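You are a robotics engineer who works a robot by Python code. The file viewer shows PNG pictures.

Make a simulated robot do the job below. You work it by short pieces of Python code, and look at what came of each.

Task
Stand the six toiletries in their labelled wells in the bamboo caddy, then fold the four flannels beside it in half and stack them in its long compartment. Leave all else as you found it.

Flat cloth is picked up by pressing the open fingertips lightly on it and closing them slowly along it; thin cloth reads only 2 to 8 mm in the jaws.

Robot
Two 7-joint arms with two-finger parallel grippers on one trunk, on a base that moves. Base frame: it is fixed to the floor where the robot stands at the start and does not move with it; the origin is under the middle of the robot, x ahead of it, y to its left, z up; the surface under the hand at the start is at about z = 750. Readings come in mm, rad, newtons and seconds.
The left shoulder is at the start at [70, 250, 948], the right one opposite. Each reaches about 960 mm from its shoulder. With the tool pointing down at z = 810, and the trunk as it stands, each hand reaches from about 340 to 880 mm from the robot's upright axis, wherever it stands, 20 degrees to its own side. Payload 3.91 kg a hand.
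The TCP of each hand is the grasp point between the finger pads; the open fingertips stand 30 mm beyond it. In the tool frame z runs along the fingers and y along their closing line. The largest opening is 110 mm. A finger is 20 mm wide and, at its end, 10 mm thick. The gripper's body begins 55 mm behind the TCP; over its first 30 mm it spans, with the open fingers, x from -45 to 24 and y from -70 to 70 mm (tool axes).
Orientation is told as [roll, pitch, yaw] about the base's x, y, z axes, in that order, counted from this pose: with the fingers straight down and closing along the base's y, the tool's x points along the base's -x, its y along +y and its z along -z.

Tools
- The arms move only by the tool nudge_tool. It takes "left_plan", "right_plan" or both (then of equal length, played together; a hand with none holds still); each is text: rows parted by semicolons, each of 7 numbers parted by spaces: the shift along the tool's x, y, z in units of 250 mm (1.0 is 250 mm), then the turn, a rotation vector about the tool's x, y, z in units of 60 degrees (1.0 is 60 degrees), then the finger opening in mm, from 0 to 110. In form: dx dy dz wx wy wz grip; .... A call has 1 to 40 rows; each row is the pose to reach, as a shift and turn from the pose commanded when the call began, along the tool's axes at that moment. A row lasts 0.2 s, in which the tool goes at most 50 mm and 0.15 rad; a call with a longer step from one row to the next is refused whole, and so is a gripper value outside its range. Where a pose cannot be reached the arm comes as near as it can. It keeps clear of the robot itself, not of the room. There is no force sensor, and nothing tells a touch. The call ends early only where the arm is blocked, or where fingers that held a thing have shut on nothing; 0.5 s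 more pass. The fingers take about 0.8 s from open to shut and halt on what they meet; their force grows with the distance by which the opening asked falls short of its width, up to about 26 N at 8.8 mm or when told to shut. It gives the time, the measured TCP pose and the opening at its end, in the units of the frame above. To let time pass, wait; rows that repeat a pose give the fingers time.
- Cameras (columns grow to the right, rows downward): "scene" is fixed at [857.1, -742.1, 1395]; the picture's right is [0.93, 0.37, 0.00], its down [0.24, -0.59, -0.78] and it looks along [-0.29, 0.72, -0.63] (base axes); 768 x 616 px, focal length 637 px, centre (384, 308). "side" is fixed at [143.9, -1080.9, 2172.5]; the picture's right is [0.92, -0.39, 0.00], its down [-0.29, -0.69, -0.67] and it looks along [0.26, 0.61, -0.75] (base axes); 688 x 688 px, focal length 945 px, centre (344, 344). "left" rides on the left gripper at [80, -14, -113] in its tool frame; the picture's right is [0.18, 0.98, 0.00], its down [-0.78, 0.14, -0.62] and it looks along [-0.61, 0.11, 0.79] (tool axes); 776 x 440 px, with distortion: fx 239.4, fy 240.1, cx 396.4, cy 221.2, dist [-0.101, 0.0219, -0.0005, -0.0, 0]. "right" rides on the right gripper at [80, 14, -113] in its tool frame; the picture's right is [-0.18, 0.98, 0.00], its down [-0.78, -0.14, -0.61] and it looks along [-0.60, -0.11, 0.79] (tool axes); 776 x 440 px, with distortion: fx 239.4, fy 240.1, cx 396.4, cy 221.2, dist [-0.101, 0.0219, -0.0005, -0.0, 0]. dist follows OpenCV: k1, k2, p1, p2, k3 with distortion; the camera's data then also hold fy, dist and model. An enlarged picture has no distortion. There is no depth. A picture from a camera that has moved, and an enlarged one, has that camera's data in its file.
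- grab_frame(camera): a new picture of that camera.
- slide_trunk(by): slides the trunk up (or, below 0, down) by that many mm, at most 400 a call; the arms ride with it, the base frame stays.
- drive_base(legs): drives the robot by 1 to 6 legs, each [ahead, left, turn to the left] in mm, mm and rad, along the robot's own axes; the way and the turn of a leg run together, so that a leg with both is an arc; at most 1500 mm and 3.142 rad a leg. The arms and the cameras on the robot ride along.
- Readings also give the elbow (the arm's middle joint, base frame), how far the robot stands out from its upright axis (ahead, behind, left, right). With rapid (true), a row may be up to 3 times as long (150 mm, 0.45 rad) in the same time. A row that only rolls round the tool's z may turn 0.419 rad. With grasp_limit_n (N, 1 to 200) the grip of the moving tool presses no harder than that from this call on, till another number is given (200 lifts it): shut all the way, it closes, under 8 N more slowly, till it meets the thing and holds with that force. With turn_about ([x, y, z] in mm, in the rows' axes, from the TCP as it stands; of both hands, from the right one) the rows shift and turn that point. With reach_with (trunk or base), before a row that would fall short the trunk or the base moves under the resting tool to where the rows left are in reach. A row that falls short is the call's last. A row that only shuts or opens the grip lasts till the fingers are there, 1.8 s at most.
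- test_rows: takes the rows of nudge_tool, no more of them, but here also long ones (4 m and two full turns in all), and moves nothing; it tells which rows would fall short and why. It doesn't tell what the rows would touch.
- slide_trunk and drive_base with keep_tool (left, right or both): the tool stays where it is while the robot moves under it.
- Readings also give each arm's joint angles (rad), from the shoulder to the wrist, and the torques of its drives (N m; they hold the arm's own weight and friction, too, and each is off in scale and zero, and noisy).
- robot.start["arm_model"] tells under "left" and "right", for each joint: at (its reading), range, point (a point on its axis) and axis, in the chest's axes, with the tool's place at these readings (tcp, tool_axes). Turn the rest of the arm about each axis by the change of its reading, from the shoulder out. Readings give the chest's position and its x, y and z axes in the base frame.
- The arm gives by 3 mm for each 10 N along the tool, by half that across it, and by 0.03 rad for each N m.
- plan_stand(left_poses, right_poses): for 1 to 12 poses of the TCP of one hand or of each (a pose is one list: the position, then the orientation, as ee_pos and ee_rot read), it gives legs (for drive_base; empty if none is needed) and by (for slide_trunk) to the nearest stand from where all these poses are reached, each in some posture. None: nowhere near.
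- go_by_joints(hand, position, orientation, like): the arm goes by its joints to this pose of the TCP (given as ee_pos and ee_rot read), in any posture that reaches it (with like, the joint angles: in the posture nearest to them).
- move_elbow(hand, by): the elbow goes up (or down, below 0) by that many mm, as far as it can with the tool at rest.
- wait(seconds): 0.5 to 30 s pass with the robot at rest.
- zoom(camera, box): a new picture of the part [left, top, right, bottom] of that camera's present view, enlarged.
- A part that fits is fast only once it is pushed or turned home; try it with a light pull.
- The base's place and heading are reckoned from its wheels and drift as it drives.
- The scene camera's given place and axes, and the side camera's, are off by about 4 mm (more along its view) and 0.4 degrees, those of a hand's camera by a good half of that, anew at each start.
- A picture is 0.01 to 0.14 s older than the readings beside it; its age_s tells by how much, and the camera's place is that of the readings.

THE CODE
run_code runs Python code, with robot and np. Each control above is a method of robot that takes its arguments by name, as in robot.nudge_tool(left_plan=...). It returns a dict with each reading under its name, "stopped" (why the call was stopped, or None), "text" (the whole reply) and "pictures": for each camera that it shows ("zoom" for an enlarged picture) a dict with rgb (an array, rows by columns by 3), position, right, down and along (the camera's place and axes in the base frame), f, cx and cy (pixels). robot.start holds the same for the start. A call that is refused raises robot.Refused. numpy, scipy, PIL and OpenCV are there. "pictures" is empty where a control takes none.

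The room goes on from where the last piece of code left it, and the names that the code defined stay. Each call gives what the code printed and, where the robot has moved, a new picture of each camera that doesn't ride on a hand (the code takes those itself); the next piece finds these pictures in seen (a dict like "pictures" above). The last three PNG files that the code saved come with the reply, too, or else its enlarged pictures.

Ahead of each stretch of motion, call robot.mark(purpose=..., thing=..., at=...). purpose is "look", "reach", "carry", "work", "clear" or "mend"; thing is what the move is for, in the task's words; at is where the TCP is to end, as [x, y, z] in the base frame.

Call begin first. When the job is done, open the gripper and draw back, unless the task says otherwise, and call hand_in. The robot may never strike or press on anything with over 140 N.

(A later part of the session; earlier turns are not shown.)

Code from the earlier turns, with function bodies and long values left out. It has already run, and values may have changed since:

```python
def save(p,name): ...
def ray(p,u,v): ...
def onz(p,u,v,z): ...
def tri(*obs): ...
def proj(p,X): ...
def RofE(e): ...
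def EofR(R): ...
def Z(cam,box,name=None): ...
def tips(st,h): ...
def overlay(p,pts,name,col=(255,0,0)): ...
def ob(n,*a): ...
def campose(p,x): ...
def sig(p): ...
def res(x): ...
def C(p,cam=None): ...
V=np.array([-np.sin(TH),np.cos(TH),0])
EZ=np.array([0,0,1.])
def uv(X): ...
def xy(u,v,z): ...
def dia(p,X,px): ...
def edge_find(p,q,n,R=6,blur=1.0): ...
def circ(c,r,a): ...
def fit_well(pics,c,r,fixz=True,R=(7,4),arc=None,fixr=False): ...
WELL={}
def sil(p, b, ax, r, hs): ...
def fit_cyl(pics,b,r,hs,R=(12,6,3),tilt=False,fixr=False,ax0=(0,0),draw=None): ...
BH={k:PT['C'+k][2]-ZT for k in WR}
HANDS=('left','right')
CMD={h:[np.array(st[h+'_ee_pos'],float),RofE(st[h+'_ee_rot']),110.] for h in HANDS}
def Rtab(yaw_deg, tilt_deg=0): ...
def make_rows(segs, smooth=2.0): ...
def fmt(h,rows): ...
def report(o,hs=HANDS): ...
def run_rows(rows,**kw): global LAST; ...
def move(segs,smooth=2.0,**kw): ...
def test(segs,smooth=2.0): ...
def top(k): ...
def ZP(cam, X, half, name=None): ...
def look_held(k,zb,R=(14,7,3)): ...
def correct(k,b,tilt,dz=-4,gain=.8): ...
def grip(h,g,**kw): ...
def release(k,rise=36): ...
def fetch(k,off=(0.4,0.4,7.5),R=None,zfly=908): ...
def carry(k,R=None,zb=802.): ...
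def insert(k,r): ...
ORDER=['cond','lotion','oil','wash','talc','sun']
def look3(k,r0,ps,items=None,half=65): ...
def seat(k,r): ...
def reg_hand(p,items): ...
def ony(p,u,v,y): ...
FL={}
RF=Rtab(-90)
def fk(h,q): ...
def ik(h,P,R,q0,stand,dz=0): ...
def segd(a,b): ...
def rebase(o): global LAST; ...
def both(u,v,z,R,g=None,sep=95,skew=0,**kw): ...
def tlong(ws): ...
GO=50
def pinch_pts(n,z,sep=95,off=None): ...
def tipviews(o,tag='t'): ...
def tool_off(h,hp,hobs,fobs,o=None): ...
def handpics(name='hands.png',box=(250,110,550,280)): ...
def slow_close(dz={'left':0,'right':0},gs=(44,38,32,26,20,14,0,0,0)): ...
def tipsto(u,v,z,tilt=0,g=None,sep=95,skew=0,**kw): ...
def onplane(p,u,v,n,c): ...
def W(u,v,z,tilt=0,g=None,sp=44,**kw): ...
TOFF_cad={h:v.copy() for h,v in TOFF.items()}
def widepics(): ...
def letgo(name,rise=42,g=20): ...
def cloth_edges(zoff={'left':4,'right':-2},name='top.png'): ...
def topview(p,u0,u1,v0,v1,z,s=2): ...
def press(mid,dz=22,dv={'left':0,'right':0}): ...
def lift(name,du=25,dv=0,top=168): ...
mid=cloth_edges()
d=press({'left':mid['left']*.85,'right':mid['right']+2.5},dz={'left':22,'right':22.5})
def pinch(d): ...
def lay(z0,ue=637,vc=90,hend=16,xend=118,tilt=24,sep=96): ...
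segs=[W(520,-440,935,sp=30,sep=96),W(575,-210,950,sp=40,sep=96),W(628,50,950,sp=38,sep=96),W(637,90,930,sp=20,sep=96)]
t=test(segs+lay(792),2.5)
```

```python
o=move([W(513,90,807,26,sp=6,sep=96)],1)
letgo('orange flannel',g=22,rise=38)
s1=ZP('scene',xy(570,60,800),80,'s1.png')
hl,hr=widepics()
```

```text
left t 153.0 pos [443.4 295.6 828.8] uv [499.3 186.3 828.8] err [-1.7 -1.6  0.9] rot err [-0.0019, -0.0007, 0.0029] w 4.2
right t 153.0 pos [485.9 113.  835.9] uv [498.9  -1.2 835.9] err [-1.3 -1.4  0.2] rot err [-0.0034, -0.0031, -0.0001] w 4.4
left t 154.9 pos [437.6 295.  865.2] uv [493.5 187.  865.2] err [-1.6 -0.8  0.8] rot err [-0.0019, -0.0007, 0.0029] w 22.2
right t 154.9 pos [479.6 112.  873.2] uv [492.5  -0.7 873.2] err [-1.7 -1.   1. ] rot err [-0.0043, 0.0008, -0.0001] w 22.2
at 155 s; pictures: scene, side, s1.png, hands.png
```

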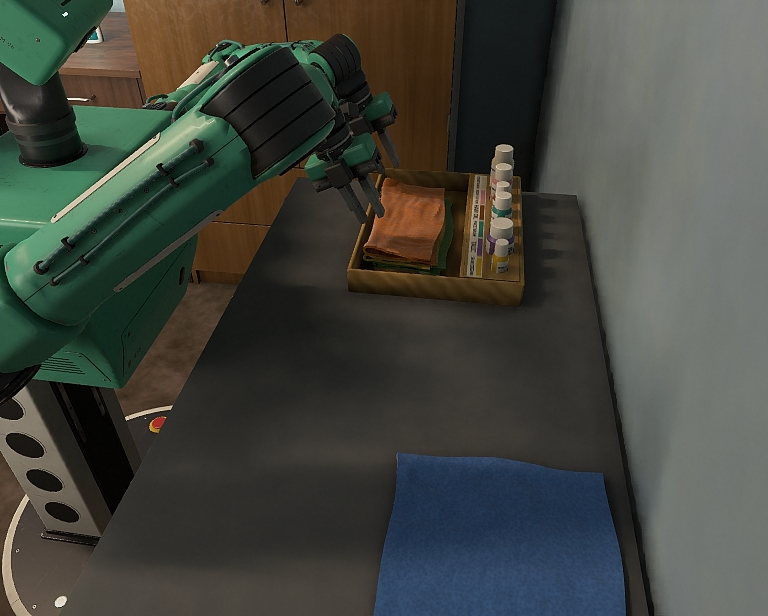

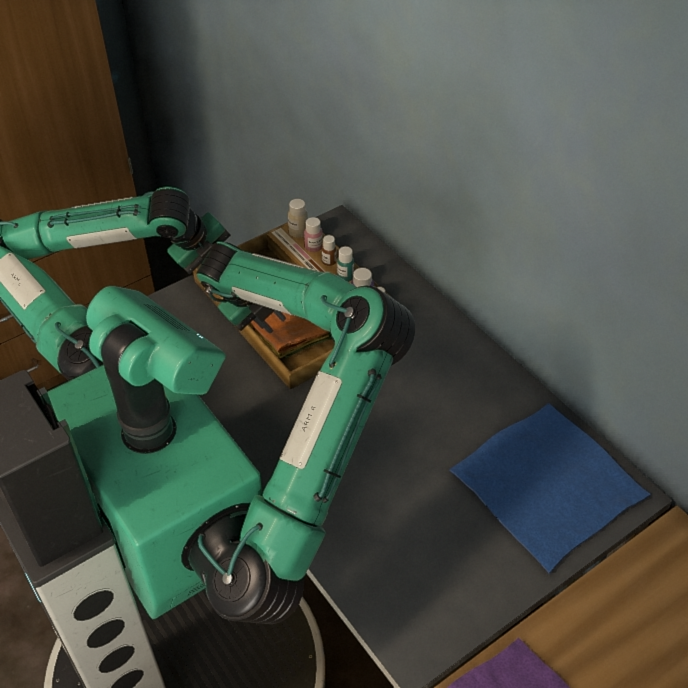

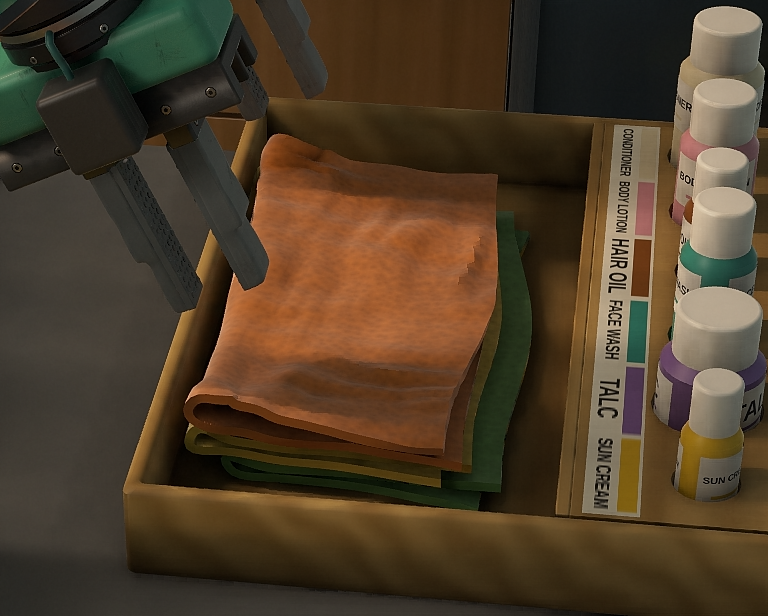

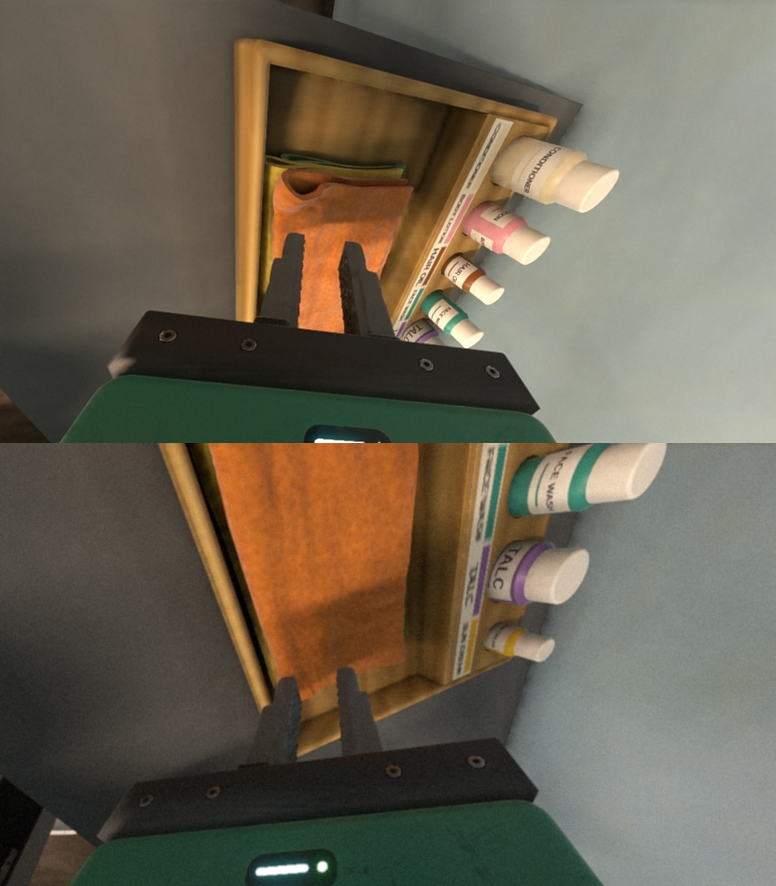

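```python
n='blue';u,v,sk=FL[n]
TOFF={'left':xy(4,-3,5.5),'right':xy(-4,-5,-1.5)}
robot.mark(purpose='reach',thing='blue flannel',at=xy(u,v+95,785).round().tolist())
segs=[W(528,40,852,18,GO),W(590,-210,845,0,GO),W(u-12,v+20,805,0,GO,sp=40,skew=sk),W(u-1,v,777,0,GO,sp=22,skew=sk)]
t=test(segs);assert 'every row' in t['text']
o=move(segs);print(o['left_elbow'],o['right_elbow'],o['chest position'])
mid=cloth_edges()
s1=ZP('scene',xy(570,60,800),80,'s1.png')
```

```text
20 rows: every row is in reach
left t 160.1 pos [ 807.2 -261.2  802.1] uv [ 726.  -439.   802.1] err [0.5 0.7 0.6] rot err [0.001, 0.0002, 0.0029] w 50.2
right t 160.1 pos [ 854.4 -443.9  809.4] uv [ 730.2 -627.6  809.4] err [-1.6 -0.5  0.9] rot err [0.0005, -0.0019, 0.0029] w 50.4
[550.1, 10.1, 995.1] [573.9, -690.0, 1023.8] [146.7, -216.8, 948.0]
left edges rel. hand [-126.5  120. ] mid -3.3 width 246.5
right edges rel. hand [-122.7  124.8] mid 1.1 width 247.5
at 160 s; pictures: scene, side, top.png, s1.png
```

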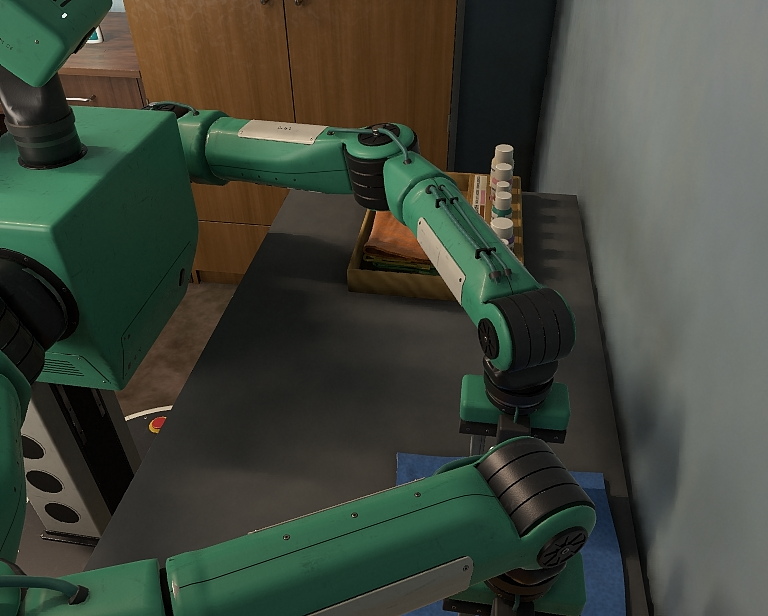

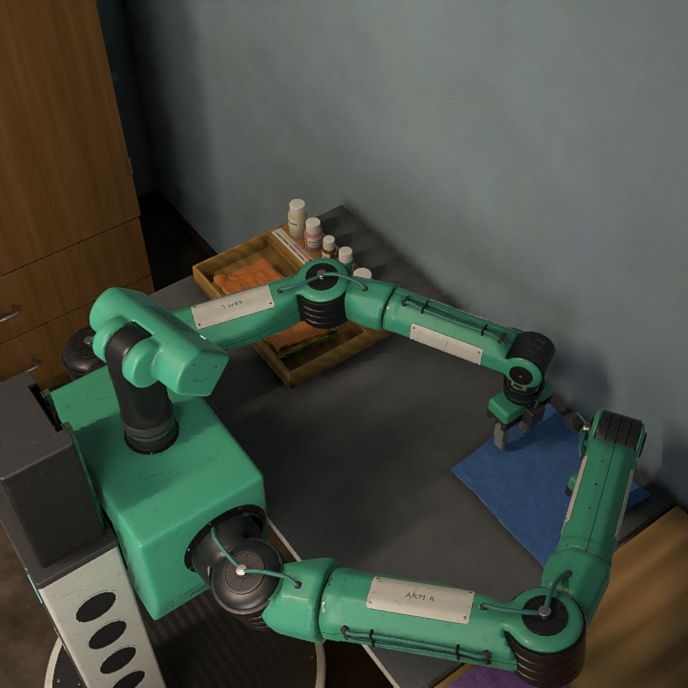

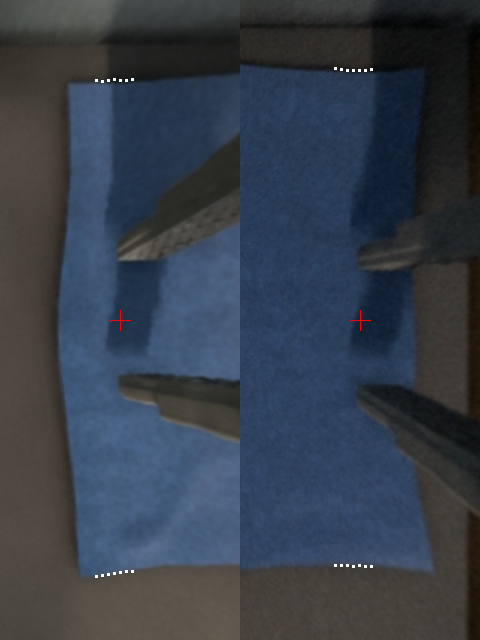

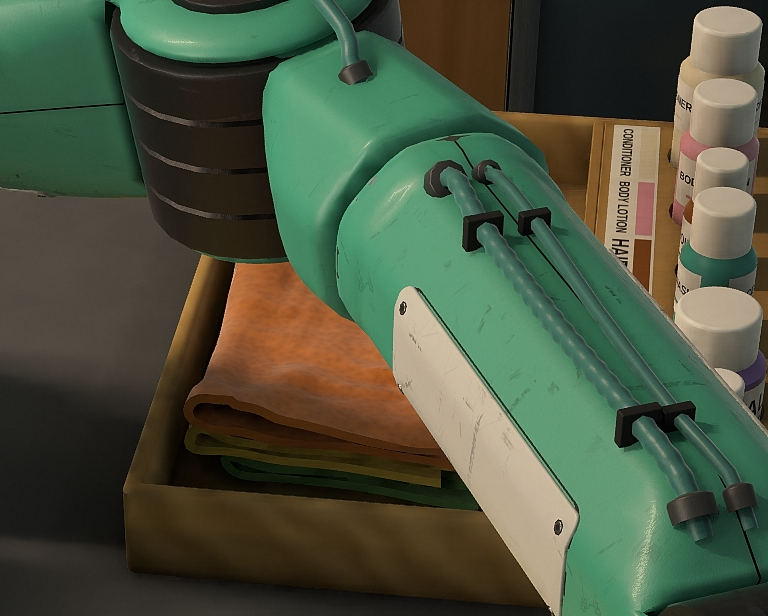

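```python
d=press({'left':mid['left']*.85,'right':mid['right']+1.2},dz={'left':23,'right':22.5},dv={'left':-1,'right':-1})
pinch(d)
o=lift('blue flannel',du=-25,dv=12,top=155)
handpics()
s1=ZP('side',xy(705,-526,850),100,'s1.png')
```

```text
left t 161.1 pos [ 804.  -263.9  781.7] uv [ 722.3 -440.9  781.7] err [-0.2 -0.4  3.2] rot err [0.0, 0.0, 0.0029] w 50.2
right t 161.1 pos [ 857.2 -444.5  789. ] uv [ 732.7 -628.9  789. ] err [-1.3 -0.6  3. ] rot err [0.0009, -0.0039, 0.0009] w 50.4
give {'left': np.float64(2.6000000000000227), 'right': np.float64(2.1000000000000227)}
left t 163.4 pos [ 804.2 -264.3  781.8] uv [ 722.4 -441.3  781.8] err [-0.  -0.8  3.3] rot err [0.003, 0.0048, 0.0009] w 7.5
right t 163.4 pos [ 856.9 -444.1  789.2] uv [ 732.5 -628.4  789.2] err [-1.6 -0.2  3.5] rot err [-0.0034, -0.0029, -0.0001] w 7.5
left t 165.9 pos [ 781.  -257.3  934.3] uv [ 701.4 -429.2  934.3] err [ 0.5 -0.5  0.8] rot err [0.0044, 0.0031, 0.0009] w 6.8
right t 165.9 pos [ 827.1 -438.9  941. ] uv [ 704.7 -616.5  941. ] err [-0.9 -0.2  0.3] rot err [-0.0005, 0.0019, 0.0019] w 6.2
at 167 s; pictures: scene, side, hands0.png, hands.png, s1.png
```

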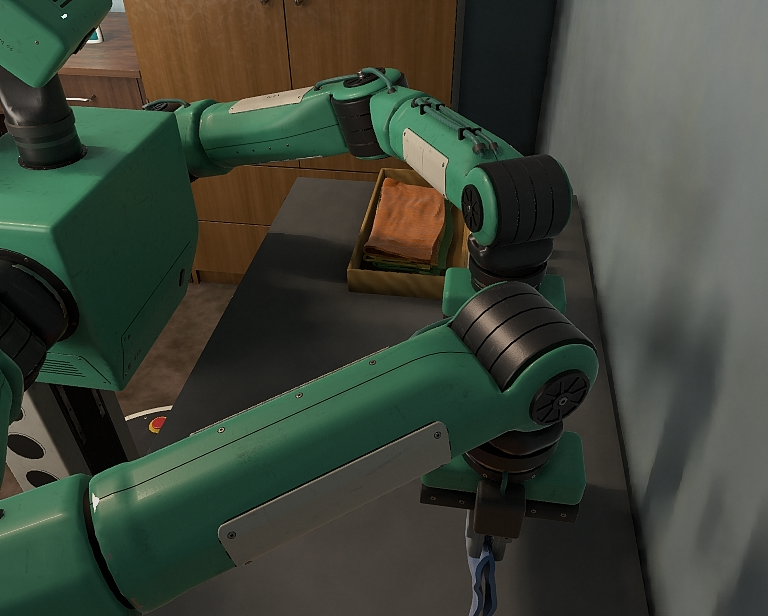

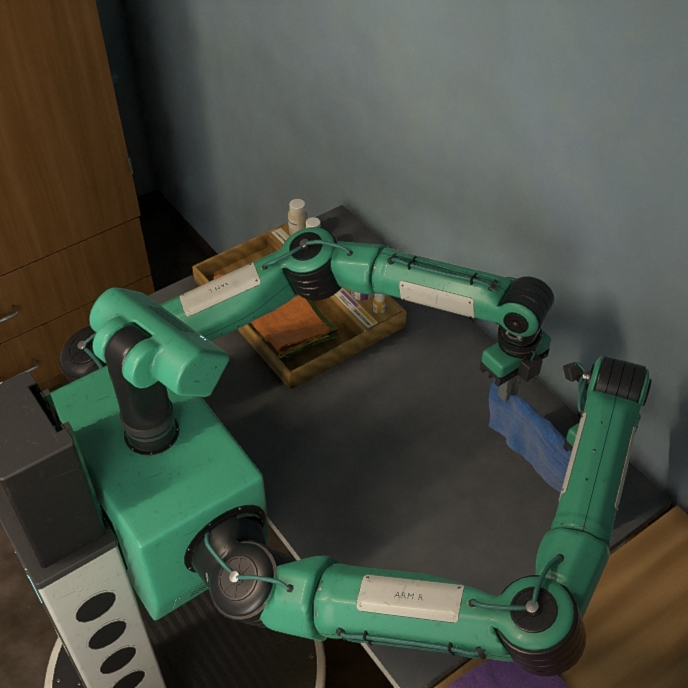

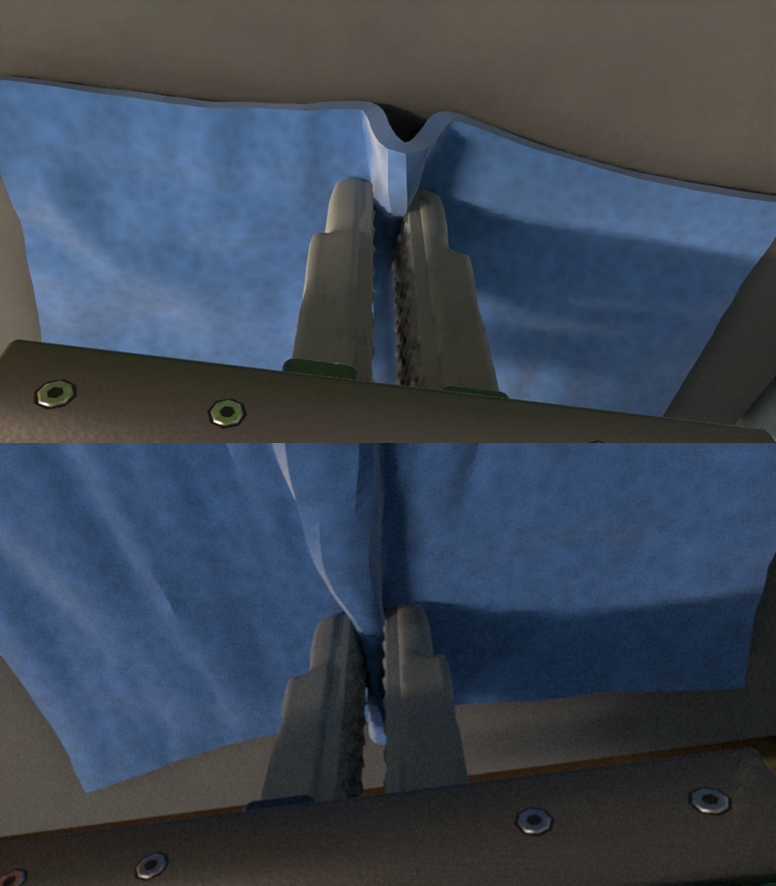

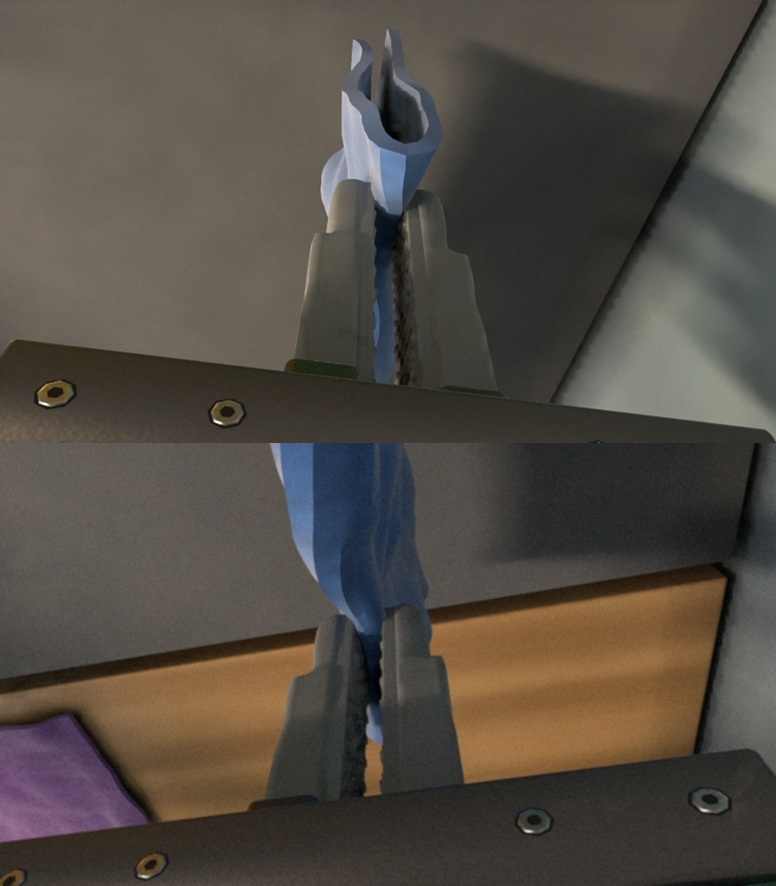

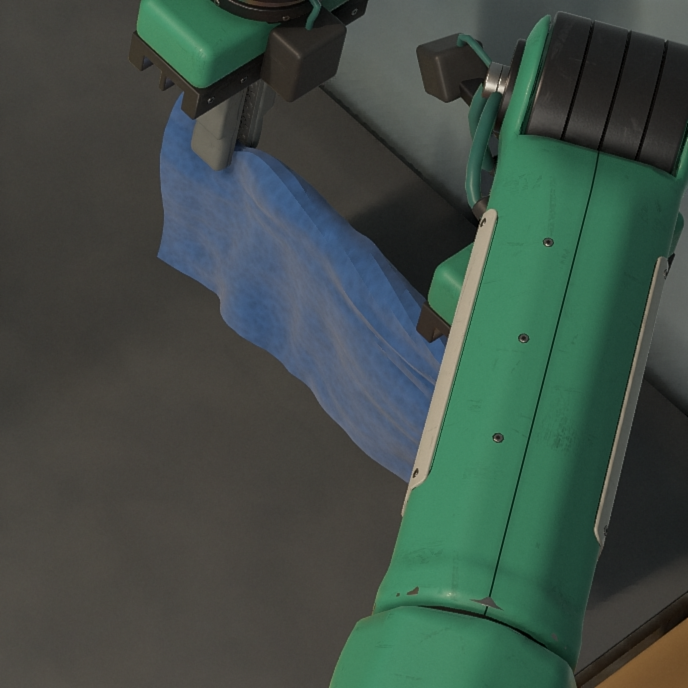

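```python
TOFF={h:v.copy() for h,v in TOFF_cad.items()}
robot.mark(purpose='carry',thing='blue flannel',at=xy(505,185,845).round().tolist())
segs=[W(665,-400,935,sp=30,sep=96),W(632,-200,954,sp=40,sep=96),W(634,50,954,sp=38,sep=96),W(638,90,940,sp=20,sep=96)]
L=lay(806,ue=638,xend=121,hend=15,tilt=26)
t=test(segs+L,2.5);assert 'every row' in t['text']
o=move(segs,3)
s0=ZP('scene',xy(600,20,850),90,'s0.png')
assert all(o[h+'_gripper_width']>2.5 for h in HANDS) and not o['stopped']
o=move(L,1.5)
s1=ZP('scene',xy(570,60,810),80,'s1.png')
hl,hr=widepics()
```

```text
34 rows: every row is in reach
left t 172.5 pos [578.6 327.5 964.2] uv [638.2 186.4 964.2] err [-1.  -1.3  0.3] rot err [0.0007, -0.0029, 0.0019] w 5.7
right t 172.5 pos [620.  145.1 972.2] uv [636.8  -0.6 972.2] err [-1.7 -0.9  0.5] rot err [0.0, -0.0, 0.0019] w 5.9
left t 176.4 pos [447.7 296.1 843.3] uv [503.6 185.8 843.3] err [-1.3 -2.   1.4] rot err [0.001, 0.0, 0.0039] w 5.5
right t 176.4 pos [489.5 113.8 850.8] uv [502.6  -1.2 850.8] err [-1.6 -1.5  1.1] rot err [-0.0011, 0.0047, -0.0011] w 5.9
at 176 s; pictures: scene, side, s0.png, s1.png, hands.png
```

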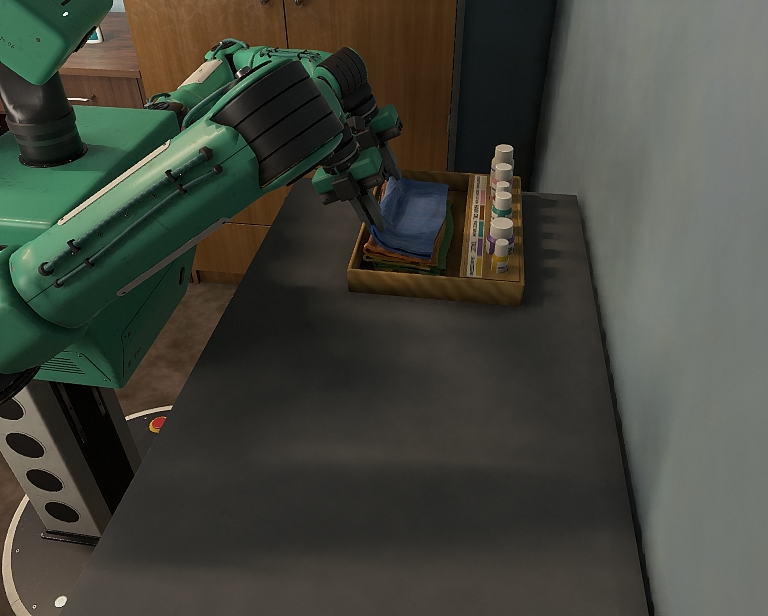

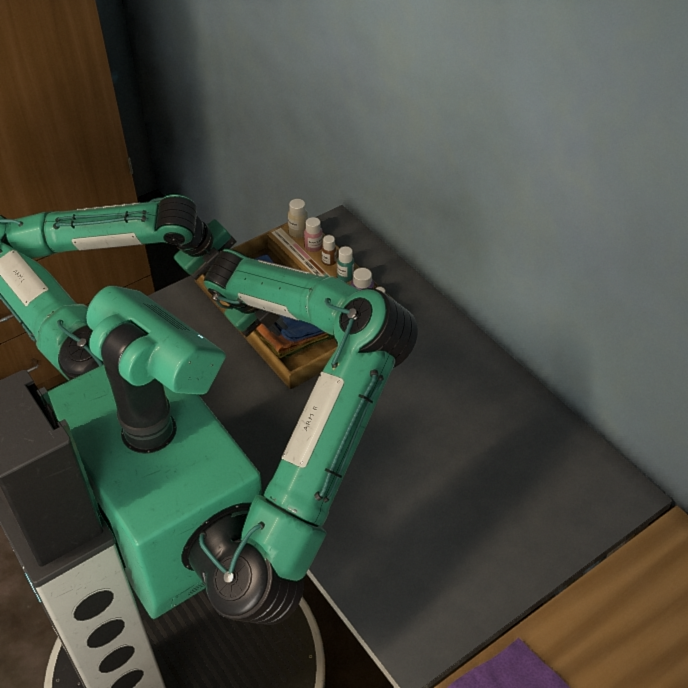

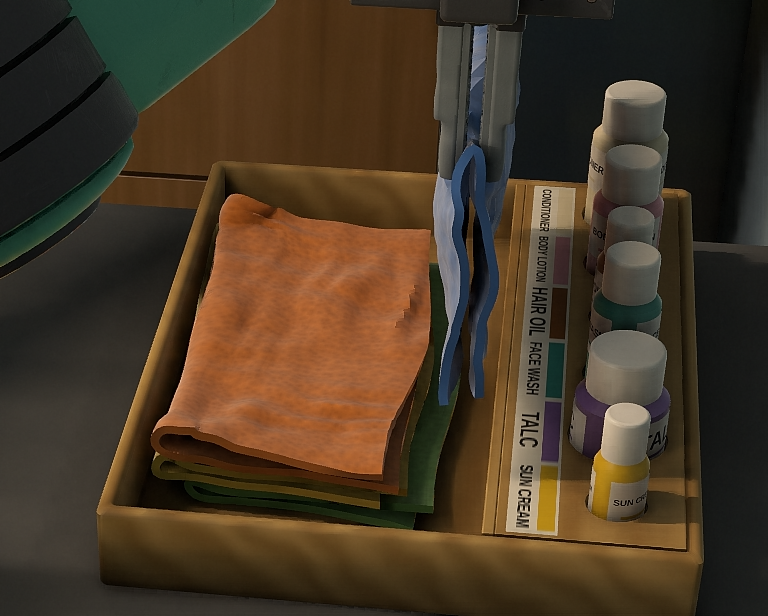

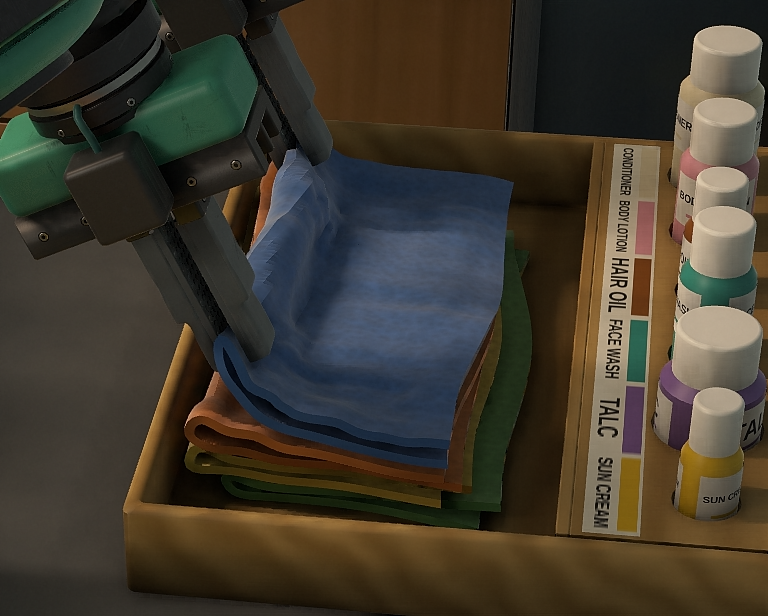

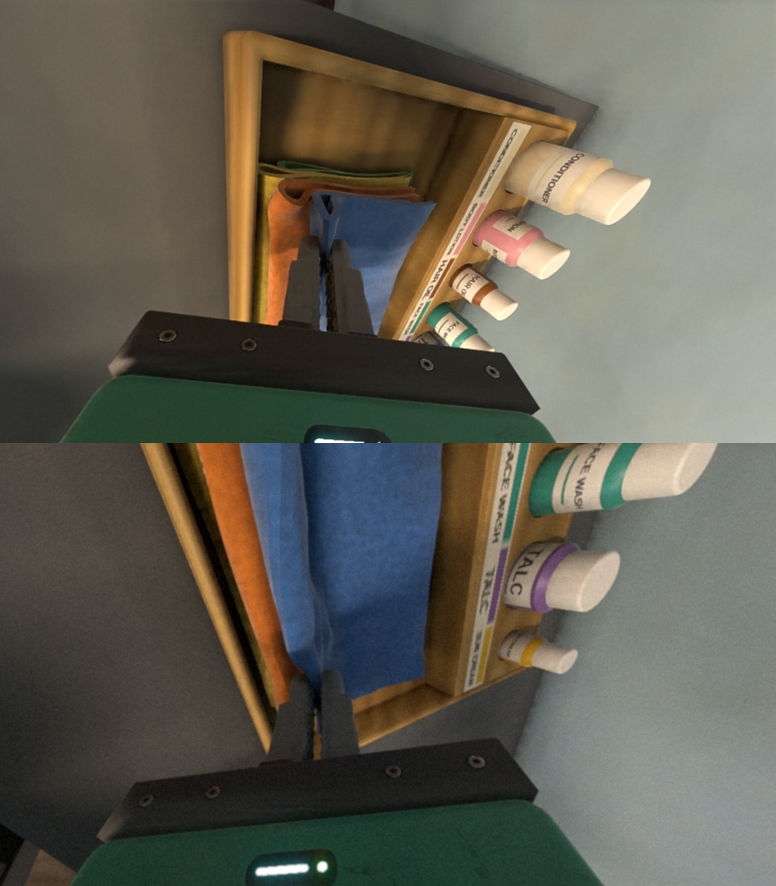

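```python
letgo('blue flannel',g=24,rise=45)
s1=ZP('scene',xy(570,60,810),80,'s1.png')
hl,hr=widepics()
```

```text
left t 178.3 pos [441.6 295.4 886.1] uv [497.5 186.5 886.1] err [-1.5 -1.3  0.7] rot err [-0.0004, 0.0017, 0.0049] w 23.5
right t 178.3 pos [483.3 112.5 894.5] uv [496.2  -1.1 894.5] err [-1.8 -1.4  1.3] rot err [-0.0035, 0.0061, -0.0011] w 24.0
at 178 s; pictures: scene, side, s1.png, hands.png
```

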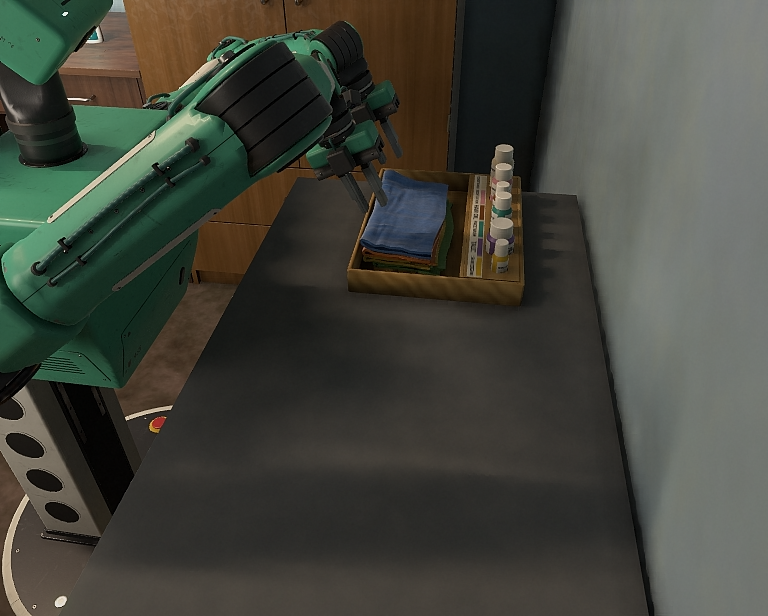

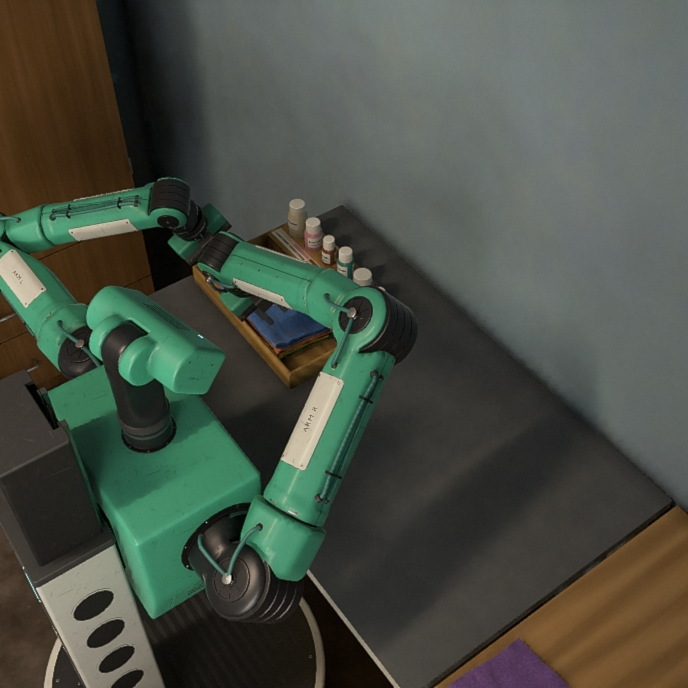

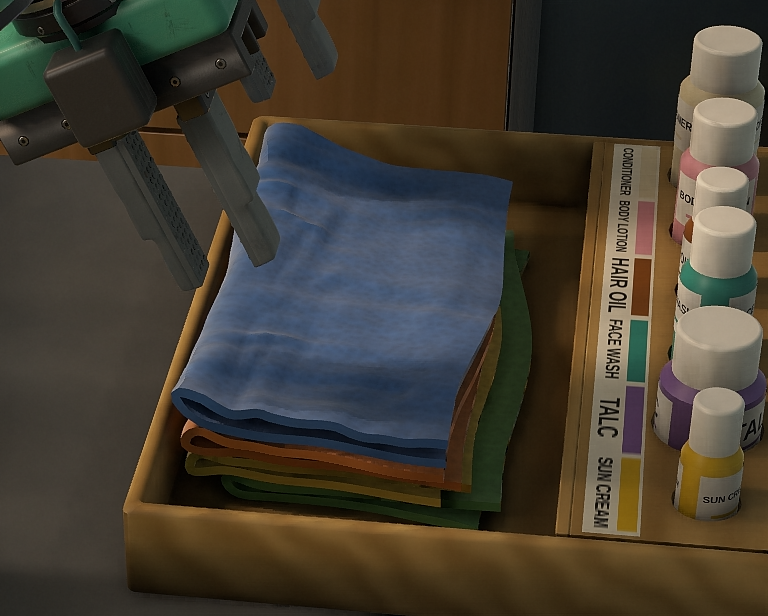

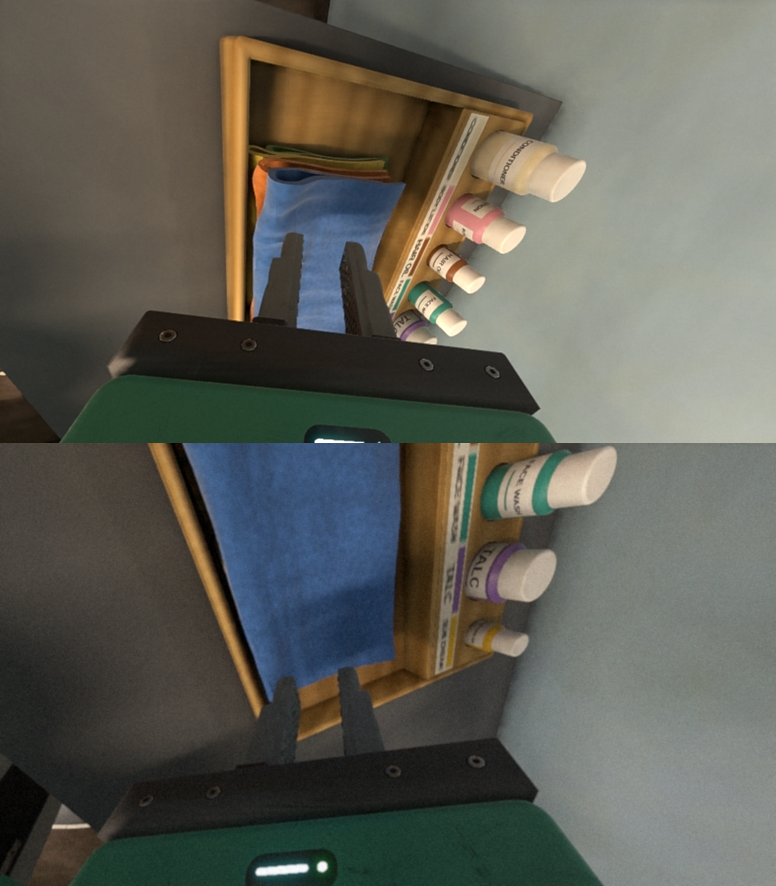

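```python
PLe=xy(470,170,1010);PRe=xy(480,-260,1010)
robot.mark(purpose='clear',thing='bamboo caddy',at=PLe.round().tolist())
segs=[dict(left=(CMD['left'][0]+EZ*45,Rtab(-90,16),110),right=(CMD['right'][0]+EZ*45-V*20,Rtab(-90,16),110),v=35),dict(left=(PLe,RF,110),right=(PRe,RF,110))]
t=test(segs);assert 'every row' in t['text']
o=move(segs)
s1=ZP('scene',xy(620,60,810),85,'s1.png');s2=ZP('side',xy(620,90,800),115,'s2.png')
hl=C(robot.grab_frame(camera='left')['pictures']['left'],'left');save(hl,'hl.png')
# cap tops against the height of a seated bottle
for k_ in ORDER: print(k_,round(757+BH[k_],1),proj(s2,np.r_[WELL[k_][:2],757+BH[k_]])[0].round(),proj(s1,np.r_[WELL[k_][:2],757+BH[k_]])[0].round())
```

```text
10 rows: every row is in reach
left t 181.2 pos [ 417.   271.7 1011.2] uv [ 468.1  169.1 1011.2] err [-1.6 -1.3  1.2] rot err [0.0007, -0.0029, 0.0029] w 110.0
right t 181.2 pos [ 525.8 -144.3 1011.2] uv [ 478.8 -260.8 1011.2] err [-1.  -1.   1.2] rot err [0.0, 0.0, 0.0009] w 110.0
cond 871.6 [341.  98.] [607.  47.]
lotion 861.5 [388. 152.] [604. 115.]
oil 856.7 [436. 202.] [603. 177.]
wash 865.7 [486. 239.] [604. 218.]
talc 847.2 [536. 307.] [599. 317.]
sun 845.4 [589. 358.] [598. 389.]
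at 181 s; pictures: scene, side, s1.png, s2.png, hl.png
```

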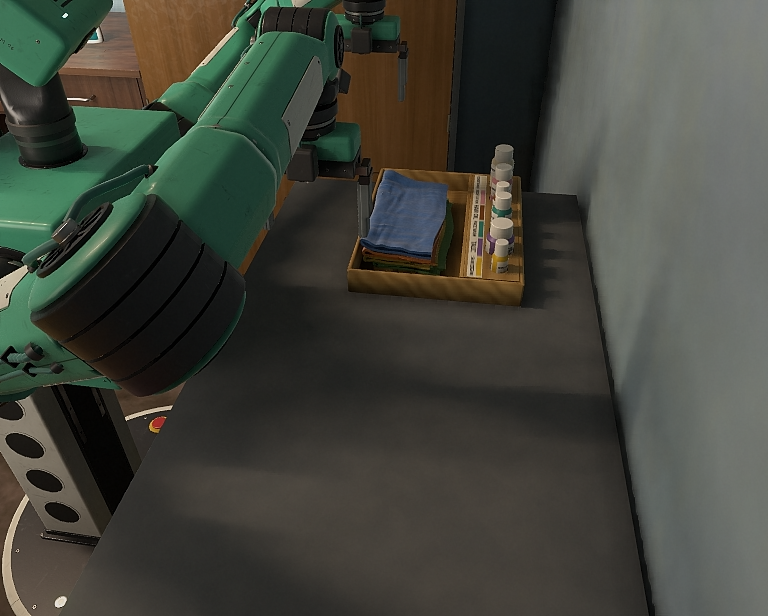

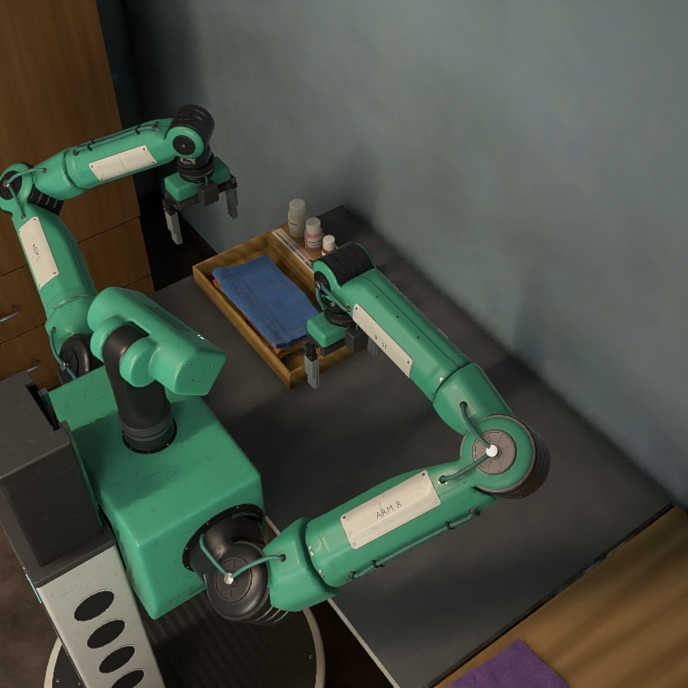

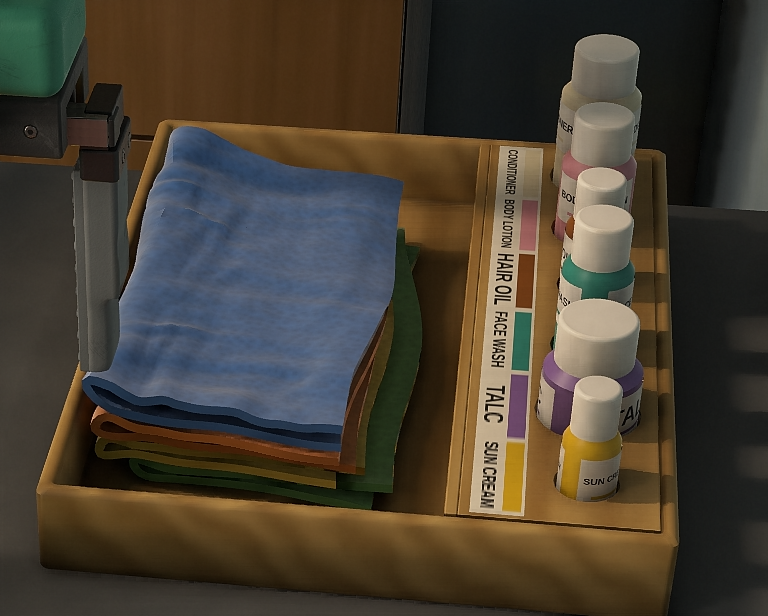

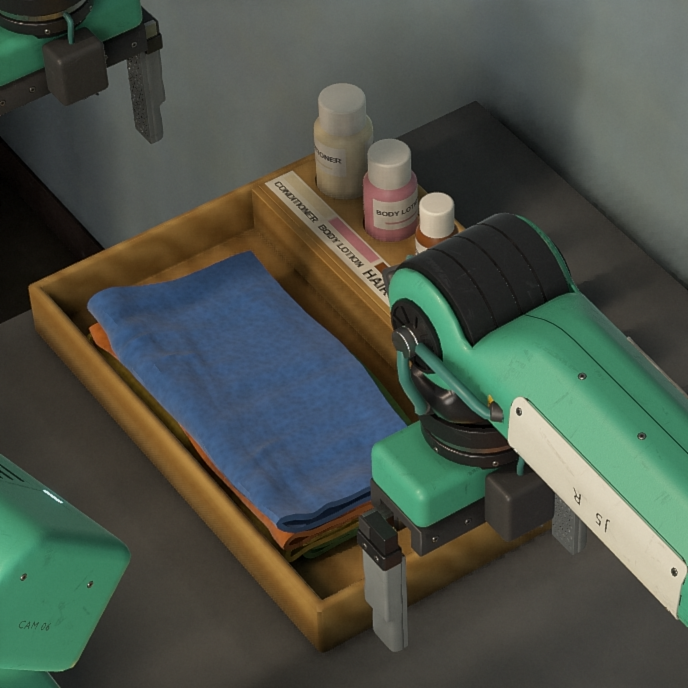

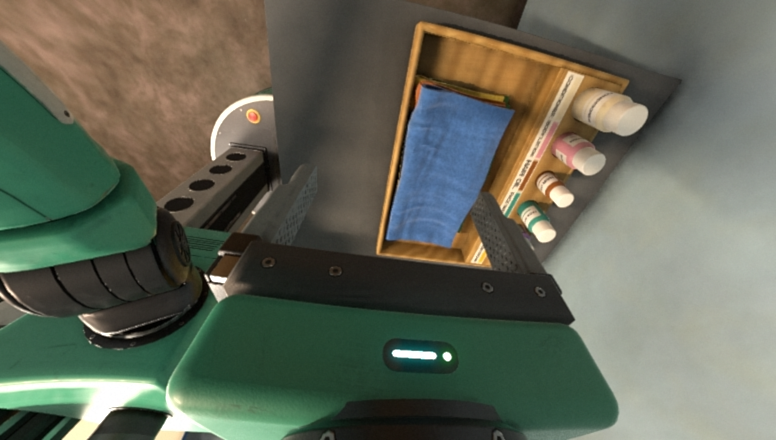

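Request:
hand_in()

```text
Handed in.
```

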